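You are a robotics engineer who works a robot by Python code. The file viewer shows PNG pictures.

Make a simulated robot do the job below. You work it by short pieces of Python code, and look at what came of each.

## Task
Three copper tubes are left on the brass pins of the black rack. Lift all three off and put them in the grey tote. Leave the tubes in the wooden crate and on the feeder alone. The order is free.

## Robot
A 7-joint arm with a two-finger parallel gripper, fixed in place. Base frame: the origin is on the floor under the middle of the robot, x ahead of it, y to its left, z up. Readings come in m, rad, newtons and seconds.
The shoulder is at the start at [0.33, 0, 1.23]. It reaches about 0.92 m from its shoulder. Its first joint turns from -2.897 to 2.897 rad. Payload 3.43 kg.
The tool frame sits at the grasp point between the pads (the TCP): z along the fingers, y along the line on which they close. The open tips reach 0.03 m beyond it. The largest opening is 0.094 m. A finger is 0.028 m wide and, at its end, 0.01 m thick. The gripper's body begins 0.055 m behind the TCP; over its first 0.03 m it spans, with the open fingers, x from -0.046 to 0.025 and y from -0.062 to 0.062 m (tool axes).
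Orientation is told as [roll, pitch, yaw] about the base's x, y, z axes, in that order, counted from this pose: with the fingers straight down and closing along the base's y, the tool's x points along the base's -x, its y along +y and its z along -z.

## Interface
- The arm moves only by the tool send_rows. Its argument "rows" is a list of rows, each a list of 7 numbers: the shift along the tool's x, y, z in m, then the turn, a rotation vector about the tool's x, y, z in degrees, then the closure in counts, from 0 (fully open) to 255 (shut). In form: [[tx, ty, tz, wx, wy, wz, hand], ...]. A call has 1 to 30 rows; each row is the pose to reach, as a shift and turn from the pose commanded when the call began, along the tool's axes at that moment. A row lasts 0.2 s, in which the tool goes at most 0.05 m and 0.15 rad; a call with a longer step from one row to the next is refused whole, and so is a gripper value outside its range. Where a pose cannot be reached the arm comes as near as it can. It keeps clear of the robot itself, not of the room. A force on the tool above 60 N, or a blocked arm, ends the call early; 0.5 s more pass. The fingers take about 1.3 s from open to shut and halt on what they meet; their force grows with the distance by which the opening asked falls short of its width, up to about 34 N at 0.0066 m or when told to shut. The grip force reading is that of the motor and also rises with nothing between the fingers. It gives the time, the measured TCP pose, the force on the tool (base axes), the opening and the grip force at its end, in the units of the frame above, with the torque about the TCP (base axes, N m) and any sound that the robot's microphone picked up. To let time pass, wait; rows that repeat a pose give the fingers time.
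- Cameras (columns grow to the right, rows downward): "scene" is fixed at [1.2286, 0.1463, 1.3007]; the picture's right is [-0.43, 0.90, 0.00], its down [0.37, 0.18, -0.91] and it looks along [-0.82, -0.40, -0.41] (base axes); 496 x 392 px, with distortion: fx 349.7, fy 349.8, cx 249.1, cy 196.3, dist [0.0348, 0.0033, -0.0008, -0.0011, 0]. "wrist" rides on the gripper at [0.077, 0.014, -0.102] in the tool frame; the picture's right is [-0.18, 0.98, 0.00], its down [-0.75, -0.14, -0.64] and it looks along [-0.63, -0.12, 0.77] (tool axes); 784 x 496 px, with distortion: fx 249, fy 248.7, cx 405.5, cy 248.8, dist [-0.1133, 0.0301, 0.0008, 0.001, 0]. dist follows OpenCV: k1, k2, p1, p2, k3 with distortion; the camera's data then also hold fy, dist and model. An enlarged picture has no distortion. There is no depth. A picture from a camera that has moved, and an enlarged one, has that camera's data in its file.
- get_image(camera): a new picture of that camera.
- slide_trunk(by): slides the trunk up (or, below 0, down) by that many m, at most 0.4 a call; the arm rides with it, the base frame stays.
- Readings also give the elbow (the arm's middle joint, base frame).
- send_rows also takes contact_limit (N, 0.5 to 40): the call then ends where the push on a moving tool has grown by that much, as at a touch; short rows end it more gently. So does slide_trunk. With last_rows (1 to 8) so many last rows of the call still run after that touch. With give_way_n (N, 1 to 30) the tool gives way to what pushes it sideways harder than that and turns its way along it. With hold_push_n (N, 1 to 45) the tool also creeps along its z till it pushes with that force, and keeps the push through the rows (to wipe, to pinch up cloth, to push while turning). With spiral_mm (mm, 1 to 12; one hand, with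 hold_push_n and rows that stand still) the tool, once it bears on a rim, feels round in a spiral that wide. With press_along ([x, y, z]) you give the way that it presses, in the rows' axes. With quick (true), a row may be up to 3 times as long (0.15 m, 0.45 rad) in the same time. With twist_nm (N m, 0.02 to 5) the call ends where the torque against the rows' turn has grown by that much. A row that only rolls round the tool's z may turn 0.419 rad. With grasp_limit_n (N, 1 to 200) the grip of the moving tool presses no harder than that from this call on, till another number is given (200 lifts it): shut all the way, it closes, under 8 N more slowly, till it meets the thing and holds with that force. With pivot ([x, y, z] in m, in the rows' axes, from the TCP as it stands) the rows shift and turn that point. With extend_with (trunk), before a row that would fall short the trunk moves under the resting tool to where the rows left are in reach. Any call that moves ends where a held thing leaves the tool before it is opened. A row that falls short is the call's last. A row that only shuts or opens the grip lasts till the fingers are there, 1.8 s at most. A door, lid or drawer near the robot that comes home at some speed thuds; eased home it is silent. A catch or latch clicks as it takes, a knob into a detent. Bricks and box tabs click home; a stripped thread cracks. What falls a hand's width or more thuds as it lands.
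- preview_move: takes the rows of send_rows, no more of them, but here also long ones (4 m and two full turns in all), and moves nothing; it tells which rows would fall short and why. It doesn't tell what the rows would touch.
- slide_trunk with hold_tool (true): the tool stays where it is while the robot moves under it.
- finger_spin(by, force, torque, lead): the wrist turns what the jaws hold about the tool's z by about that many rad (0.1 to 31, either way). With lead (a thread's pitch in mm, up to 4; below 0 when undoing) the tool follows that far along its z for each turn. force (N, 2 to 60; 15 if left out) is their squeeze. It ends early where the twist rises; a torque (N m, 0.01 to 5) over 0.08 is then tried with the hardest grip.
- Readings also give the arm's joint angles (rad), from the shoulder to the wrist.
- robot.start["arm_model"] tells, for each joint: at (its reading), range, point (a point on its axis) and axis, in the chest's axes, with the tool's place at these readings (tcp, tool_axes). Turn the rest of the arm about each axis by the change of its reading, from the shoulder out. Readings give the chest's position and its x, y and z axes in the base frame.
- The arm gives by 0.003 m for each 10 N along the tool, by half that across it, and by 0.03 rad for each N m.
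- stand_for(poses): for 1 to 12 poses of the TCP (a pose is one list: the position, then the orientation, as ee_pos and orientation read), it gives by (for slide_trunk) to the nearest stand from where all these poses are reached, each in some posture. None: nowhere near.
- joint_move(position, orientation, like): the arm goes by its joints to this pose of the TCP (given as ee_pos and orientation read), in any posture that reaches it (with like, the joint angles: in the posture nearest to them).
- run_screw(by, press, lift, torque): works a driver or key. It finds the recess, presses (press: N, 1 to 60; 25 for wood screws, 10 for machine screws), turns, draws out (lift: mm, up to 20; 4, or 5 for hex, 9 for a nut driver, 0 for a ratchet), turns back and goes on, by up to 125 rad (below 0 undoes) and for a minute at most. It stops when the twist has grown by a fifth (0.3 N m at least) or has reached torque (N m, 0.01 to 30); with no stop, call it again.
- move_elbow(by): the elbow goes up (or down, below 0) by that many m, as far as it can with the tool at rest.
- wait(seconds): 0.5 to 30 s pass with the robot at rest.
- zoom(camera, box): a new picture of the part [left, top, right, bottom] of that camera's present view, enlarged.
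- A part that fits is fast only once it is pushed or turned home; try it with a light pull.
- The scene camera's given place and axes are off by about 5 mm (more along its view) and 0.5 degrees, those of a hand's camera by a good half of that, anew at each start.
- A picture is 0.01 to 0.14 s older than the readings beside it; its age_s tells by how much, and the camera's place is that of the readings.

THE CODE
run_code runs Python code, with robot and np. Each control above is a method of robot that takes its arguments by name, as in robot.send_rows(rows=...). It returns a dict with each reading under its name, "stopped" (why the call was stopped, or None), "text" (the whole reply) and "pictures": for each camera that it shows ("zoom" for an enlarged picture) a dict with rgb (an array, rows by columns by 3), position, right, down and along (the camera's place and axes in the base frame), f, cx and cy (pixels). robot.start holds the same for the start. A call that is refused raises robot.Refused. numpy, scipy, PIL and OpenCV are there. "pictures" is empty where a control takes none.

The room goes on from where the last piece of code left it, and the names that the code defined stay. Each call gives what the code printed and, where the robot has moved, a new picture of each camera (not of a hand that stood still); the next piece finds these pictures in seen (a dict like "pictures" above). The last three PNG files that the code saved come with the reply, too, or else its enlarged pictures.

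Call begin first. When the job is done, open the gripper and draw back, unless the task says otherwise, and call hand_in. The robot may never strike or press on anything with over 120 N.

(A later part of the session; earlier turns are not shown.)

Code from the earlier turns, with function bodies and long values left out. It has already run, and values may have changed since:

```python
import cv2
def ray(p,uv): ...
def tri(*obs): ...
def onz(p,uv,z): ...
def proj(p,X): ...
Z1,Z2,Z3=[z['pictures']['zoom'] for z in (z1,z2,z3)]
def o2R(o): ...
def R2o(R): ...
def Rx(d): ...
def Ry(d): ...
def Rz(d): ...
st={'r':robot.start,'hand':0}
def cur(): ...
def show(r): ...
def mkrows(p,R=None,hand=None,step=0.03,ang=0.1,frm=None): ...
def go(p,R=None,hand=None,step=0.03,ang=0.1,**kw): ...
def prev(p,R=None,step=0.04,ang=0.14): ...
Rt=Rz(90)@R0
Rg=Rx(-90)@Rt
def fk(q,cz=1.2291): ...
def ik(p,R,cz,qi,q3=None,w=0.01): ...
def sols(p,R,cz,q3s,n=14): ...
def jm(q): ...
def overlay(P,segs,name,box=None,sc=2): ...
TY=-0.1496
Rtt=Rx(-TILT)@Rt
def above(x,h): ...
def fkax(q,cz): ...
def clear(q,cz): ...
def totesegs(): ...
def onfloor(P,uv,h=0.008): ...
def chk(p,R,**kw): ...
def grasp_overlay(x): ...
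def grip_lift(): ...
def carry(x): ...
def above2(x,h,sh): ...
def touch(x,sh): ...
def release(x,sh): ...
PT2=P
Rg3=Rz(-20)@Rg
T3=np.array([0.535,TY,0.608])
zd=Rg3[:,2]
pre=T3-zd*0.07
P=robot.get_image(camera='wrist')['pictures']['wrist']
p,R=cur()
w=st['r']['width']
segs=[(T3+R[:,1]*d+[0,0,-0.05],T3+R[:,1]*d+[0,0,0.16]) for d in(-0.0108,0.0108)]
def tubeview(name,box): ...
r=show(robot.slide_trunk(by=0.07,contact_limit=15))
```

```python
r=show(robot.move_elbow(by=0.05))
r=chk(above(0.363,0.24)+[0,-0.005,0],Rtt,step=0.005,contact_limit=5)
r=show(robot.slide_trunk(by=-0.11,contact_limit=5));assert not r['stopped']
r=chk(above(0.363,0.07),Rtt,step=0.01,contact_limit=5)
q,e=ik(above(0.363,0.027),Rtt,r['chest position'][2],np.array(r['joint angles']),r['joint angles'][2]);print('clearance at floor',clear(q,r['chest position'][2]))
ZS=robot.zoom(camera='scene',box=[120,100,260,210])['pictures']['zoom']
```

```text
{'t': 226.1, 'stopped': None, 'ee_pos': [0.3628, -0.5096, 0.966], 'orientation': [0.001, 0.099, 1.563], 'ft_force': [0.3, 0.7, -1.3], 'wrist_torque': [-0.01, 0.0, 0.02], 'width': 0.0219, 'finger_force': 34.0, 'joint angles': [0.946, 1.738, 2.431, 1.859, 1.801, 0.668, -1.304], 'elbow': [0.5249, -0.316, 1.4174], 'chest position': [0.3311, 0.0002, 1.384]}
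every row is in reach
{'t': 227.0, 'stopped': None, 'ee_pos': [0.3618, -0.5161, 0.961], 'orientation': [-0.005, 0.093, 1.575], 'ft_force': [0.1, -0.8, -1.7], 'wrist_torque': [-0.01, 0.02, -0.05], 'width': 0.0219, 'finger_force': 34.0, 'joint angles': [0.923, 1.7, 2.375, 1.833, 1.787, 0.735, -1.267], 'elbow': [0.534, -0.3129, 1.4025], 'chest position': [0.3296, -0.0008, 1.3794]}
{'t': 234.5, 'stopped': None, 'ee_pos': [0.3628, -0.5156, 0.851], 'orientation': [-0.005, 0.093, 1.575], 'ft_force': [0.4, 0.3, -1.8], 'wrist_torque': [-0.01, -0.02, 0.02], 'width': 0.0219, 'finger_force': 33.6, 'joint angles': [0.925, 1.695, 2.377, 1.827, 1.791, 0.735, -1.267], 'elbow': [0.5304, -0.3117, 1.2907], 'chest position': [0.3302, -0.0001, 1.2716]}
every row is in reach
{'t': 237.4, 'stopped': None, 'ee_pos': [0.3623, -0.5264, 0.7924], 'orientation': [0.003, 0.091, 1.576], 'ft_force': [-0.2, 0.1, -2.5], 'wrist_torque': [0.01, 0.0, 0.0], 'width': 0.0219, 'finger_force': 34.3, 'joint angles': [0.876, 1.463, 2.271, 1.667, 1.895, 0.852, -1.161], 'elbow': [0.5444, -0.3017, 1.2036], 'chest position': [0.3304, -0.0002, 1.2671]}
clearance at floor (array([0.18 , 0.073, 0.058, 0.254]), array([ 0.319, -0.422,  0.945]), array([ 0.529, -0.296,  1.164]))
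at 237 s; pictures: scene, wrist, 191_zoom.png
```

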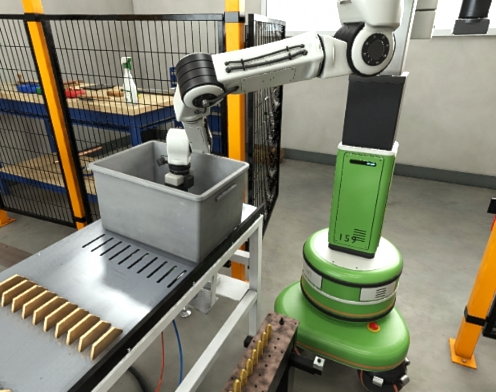

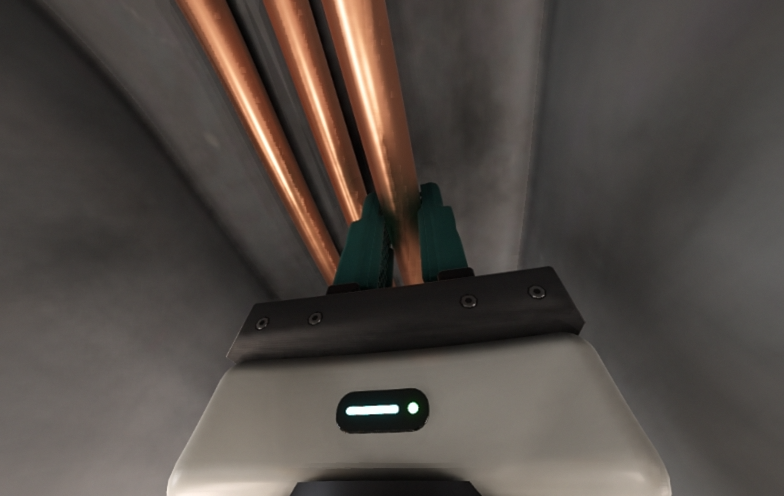

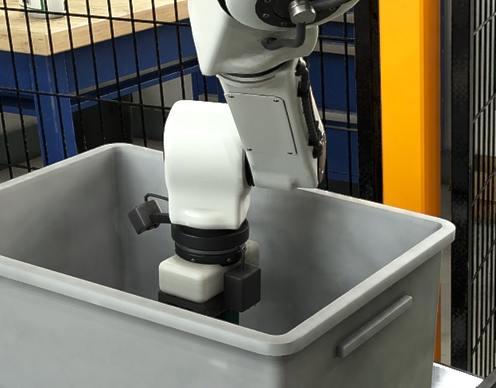

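```python
P=seen['wrist'];a=onfloor(P,(285,2));b=onfloor(P,(351,205));print(a,b)
assert min(a[0],b[0])>0.399
h=touch(0.363,0)
if h<0.033: release(0.363,0)
```

```text
[ 0.4026 -0.6426  0.7404] [ 0.4053 -0.5241  0.7292]
{'t': 242.8, 'stopped': "stopped in row 24: the force on the tool changed by as much as was asked; the commanded pose now lies on the row's line, as far along as the tool got", 'ee_pos': [0.3625, -0.5296, 0.7493], 'orientation': [0.003, 0.091, 1.576], 'ft_force': [0.2, -0.5, -1.7], 'wrist_torque': [-0.02, -0.01, 0.01], 'width': 0.0219, 'finger_force': 34.1, 'joint angles': [0.885, 1.321, 2.243, 1.531, 1.955, 0.866, -1.096], 'elbow': [0.5296, -0.2911, 1.1593], 'chest position': [0.3303, -0.0002, 1.2717]}
t: 242.8
ee_pos: [0.3625, -0.5296, 0.7493]
orientation: [0.003, 0.091, 1.576]
ft_force: [0.2, -0.5, -1.7]
wrist_torque: [-0.02, -0.01, 0.01]
width: 0.0219
finger_force: 34.1
joint angles: [0.885, 1.321, 2.243, 1.531, 1.955, 0.866, -1.096]
elbow: [0.5296, -0.2911, 1.1593]
joints allow a turn about the tool's z of: [4.189, -2.618]
trunk travel left (down, up): [-0.467, 0.143]
chest position: [0.3303, -0.0002, 1.2717]
chest axes: [[1.0, 0.0, -0.0002], [0.0, 1.0, 0.0001], [0.0002, -0.0001, 1.0]]
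stopped in row 24: the force on the tool changed by as much as was asked; the commanded pose now lies on the row's line, as far along as the tool got
h 0.027498809898947034
{'t': 243.2, 'stopped': None, 'ee_pos': [0.3628, -0.5302, 0.7502], 'orientation': [0.003, 0.091, 1.576], 'ft_force': [0.0, -0.4, -1.2], 'wrist_torque': [0.01, -0.01, -0.02], 'width': 0.0219, 'finger_force': 34.3, 'joint angles': [0.883, 1.323, 2.241, 1.532, 1.955, 0.866, -1.096], 'elbow': [0.5314, -0.2944, 1.1597], 'chest position': [0.3303, -0.0002, 1.2718]}
{'t': 244.6, 'stopped': None, 'ee_pos': [0.3629, -0.5303, 0.7499], 'orientation': [0.004, 0.089, 1.567], 'ft_force': [-0.5, -0.2, -0.3], 'wrist_torque': [-0.01, 0.04, -0.02], 'width': 0.0274, 'finger_force': 0.1, 'joint angles': [0.883, 1.323, 2.243, 1.531, 1.953, 0.864, -1.086], 'elbow': [0.5314, -0.2944, 1.1597], 'chest position': [0.3303, -0.0001, 1.2718]}
{'t': 247.1, 'stopped': None, 'ee_pos': [0.3625, -0.5248, 0.8031], 'orientation': [0.0, 0.097, 1.571], 'ft_force': [0.1, -0.2, -0.6], 'wrist_torque': [0.02, 0.02, 0.03], 'width': 0.0274, 'finger_force': 0.1, 'joint angles': [0.831, 1.417, 2.201, 1.686, 1.944, 0.932, -1.141], 'elbow': [0.5546, -0.288, 1.1946], 'chest position': [0.3303, -0.0001, 1.2718]}
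at 247 s; pictures: scene, wrist
```

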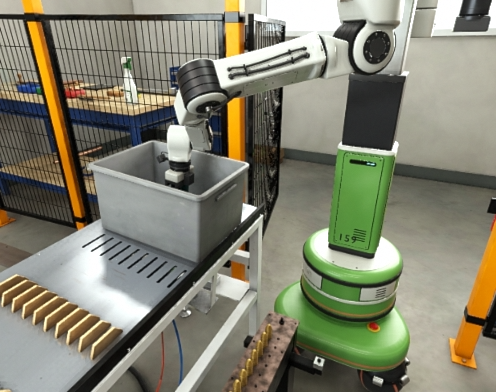

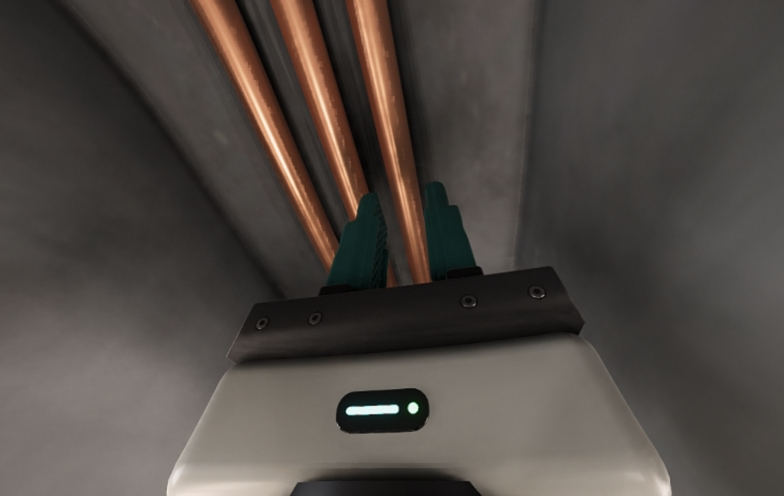

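```python
r=chk(above(0.375,0.26),Rtt,step=0.02)
r=show(robot.slide_trunk(by=0.11));assert not r['stopped']
r=chk([0.40,-0.58,1.17],Rx(-10)@Rt,hand=0,step=0.02)
r=show(robot.wait(seconds=3))
ZF=robot.zoom(camera='wrist',box=[260,10,580,260])['pictures']['zoom']
ZR=robot.zoom(camera='scene',box=[200,280,330,392])['pictures']['zoom']
S1=robot.get_image(camera='scene')['pictures']['scene']
ZE=robot.zoom(camera='scene',box=[70,120,280,290])['pictures']['zoom']
g=lambda P:cv2.cvtColor(np.ascontiguousarray(P['rgb']),cv2.COLOR_RGB2GRAY).astype(np.float32)
for nm,(x0,y0,x1,y1) in {'left rim':(40,85,130,135),'near rim':(260,140,350,210),'base':(250,270,350,340)}.items():
    print(nm,cv2.phaseCorrelate(g(Z3)[y0:y1,x0:x1],g(ZE)[y0:y1,x0:x1])[0])
```

```text
every row is in reach
{'t': 249.3, 'stopped': None, 'ee_pos': [0.3759, -0.5072, 0.9802], 'orientation': [0.0, 0.097, 1.571], 'ft_force': [-0.3, 0.1, 1.2], 'wrist_torque': [0.01, -0.01, 0.0], 'width': 0.0274, 'finger_force': 0.0, 'joint angles': [0.686, 1.738, 1.993, 2.007, 1.689, 1.075, -1.138], 'elbow': [0.5892, -0.2588, 1.3257], 'chest position': [0.3299, 0.0004, 1.2754]}
{'t': 251.2, 'stopped': None, 'ee_pos': [0.3759, -0.5084, 1.0887], 'orientation': [0.0, 0.096, 1.571], 'ft_force': [0.7, -0.1, -0.2], 'wrist_torque': [0.02, -0.03, 0.01], 'width': 0.0274, 'finger_force': 0.2, 'joint angles': [0.688, 1.744, 1.995, 2.007, 1.684, 1.073, -1.136], 'elbow': [0.5927, -0.2619, 1.4315], 'chest position': [0.3299, -0.0004, 1.3833]}
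every row is in reach
{'t': 252.9, 'stopped': None, 'ee_pos': [0.4007, -0.5784, 1.1716], 'orientation': [-0.005, 0.175, 1.571], 'ft_force': [0.0, 0.6, 0.2], 'wrist_torque': [-0.02, 0.01, 0.0], 'width': 0.0936, 'finger_force': 0.1, 'joint angles': [0.717, 1.822, 1.862, 1.805, 1.534, 1.133, -0.941], 'elbow': [0.5797, -0.2667, 1.4675], 'chest position': [0.33, -0.0003, 1.3833]}
{'t': 255.9, 'stopped': None, 'ee_pos': [0.4001, -0.5779, 1.171], 'orientation': [-0.005, 0.175, 1.573], 'ft_force': [-0.4, -0.5, 0.6], 'wrist_torque': [0.0, -0.02, 0.0], 'width': 0.0936, 'finger_force': 0.1, 'joint angles': [0.717, 1.82, 1.864, 1.806, 1.536, 1.131, -0.944], 'elbow': [0.5797, -0.2667, 1.4675], 'chest position': [0.3299, -0.0003, 1.3833]}
left rim (-0.0006812078916311748, 0.01697856548448229)
near rim (0.0411988018066225, 0.007213591776093153)
base (-0.00414685665071346, -0.021967868062894524)
at 256 s; pictures: scene, wrist, 204_zoom.png, 205_zoom.png, 207_zoom.png
```

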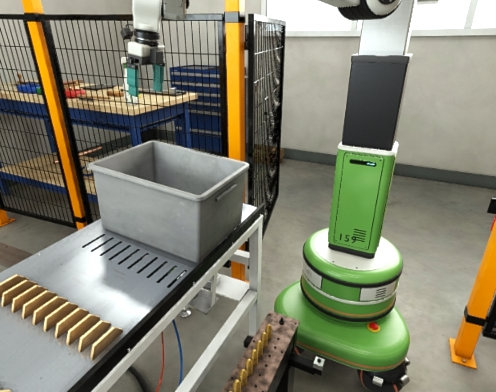

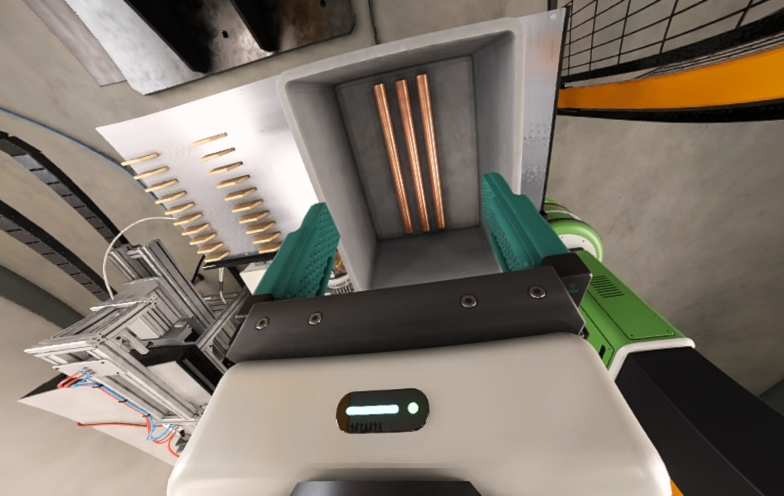

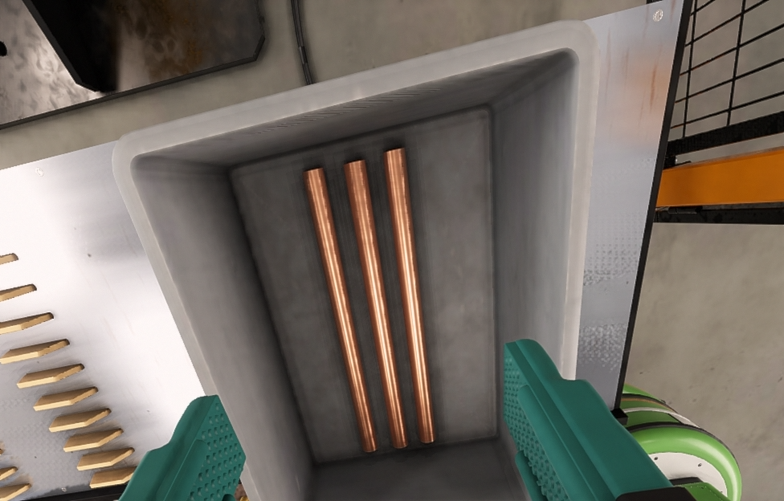

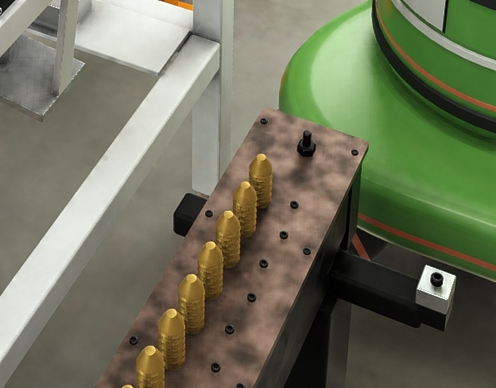

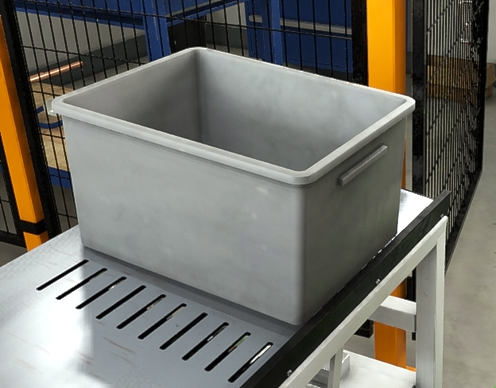

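Request:
hand_in()

```text
Handed in.
```

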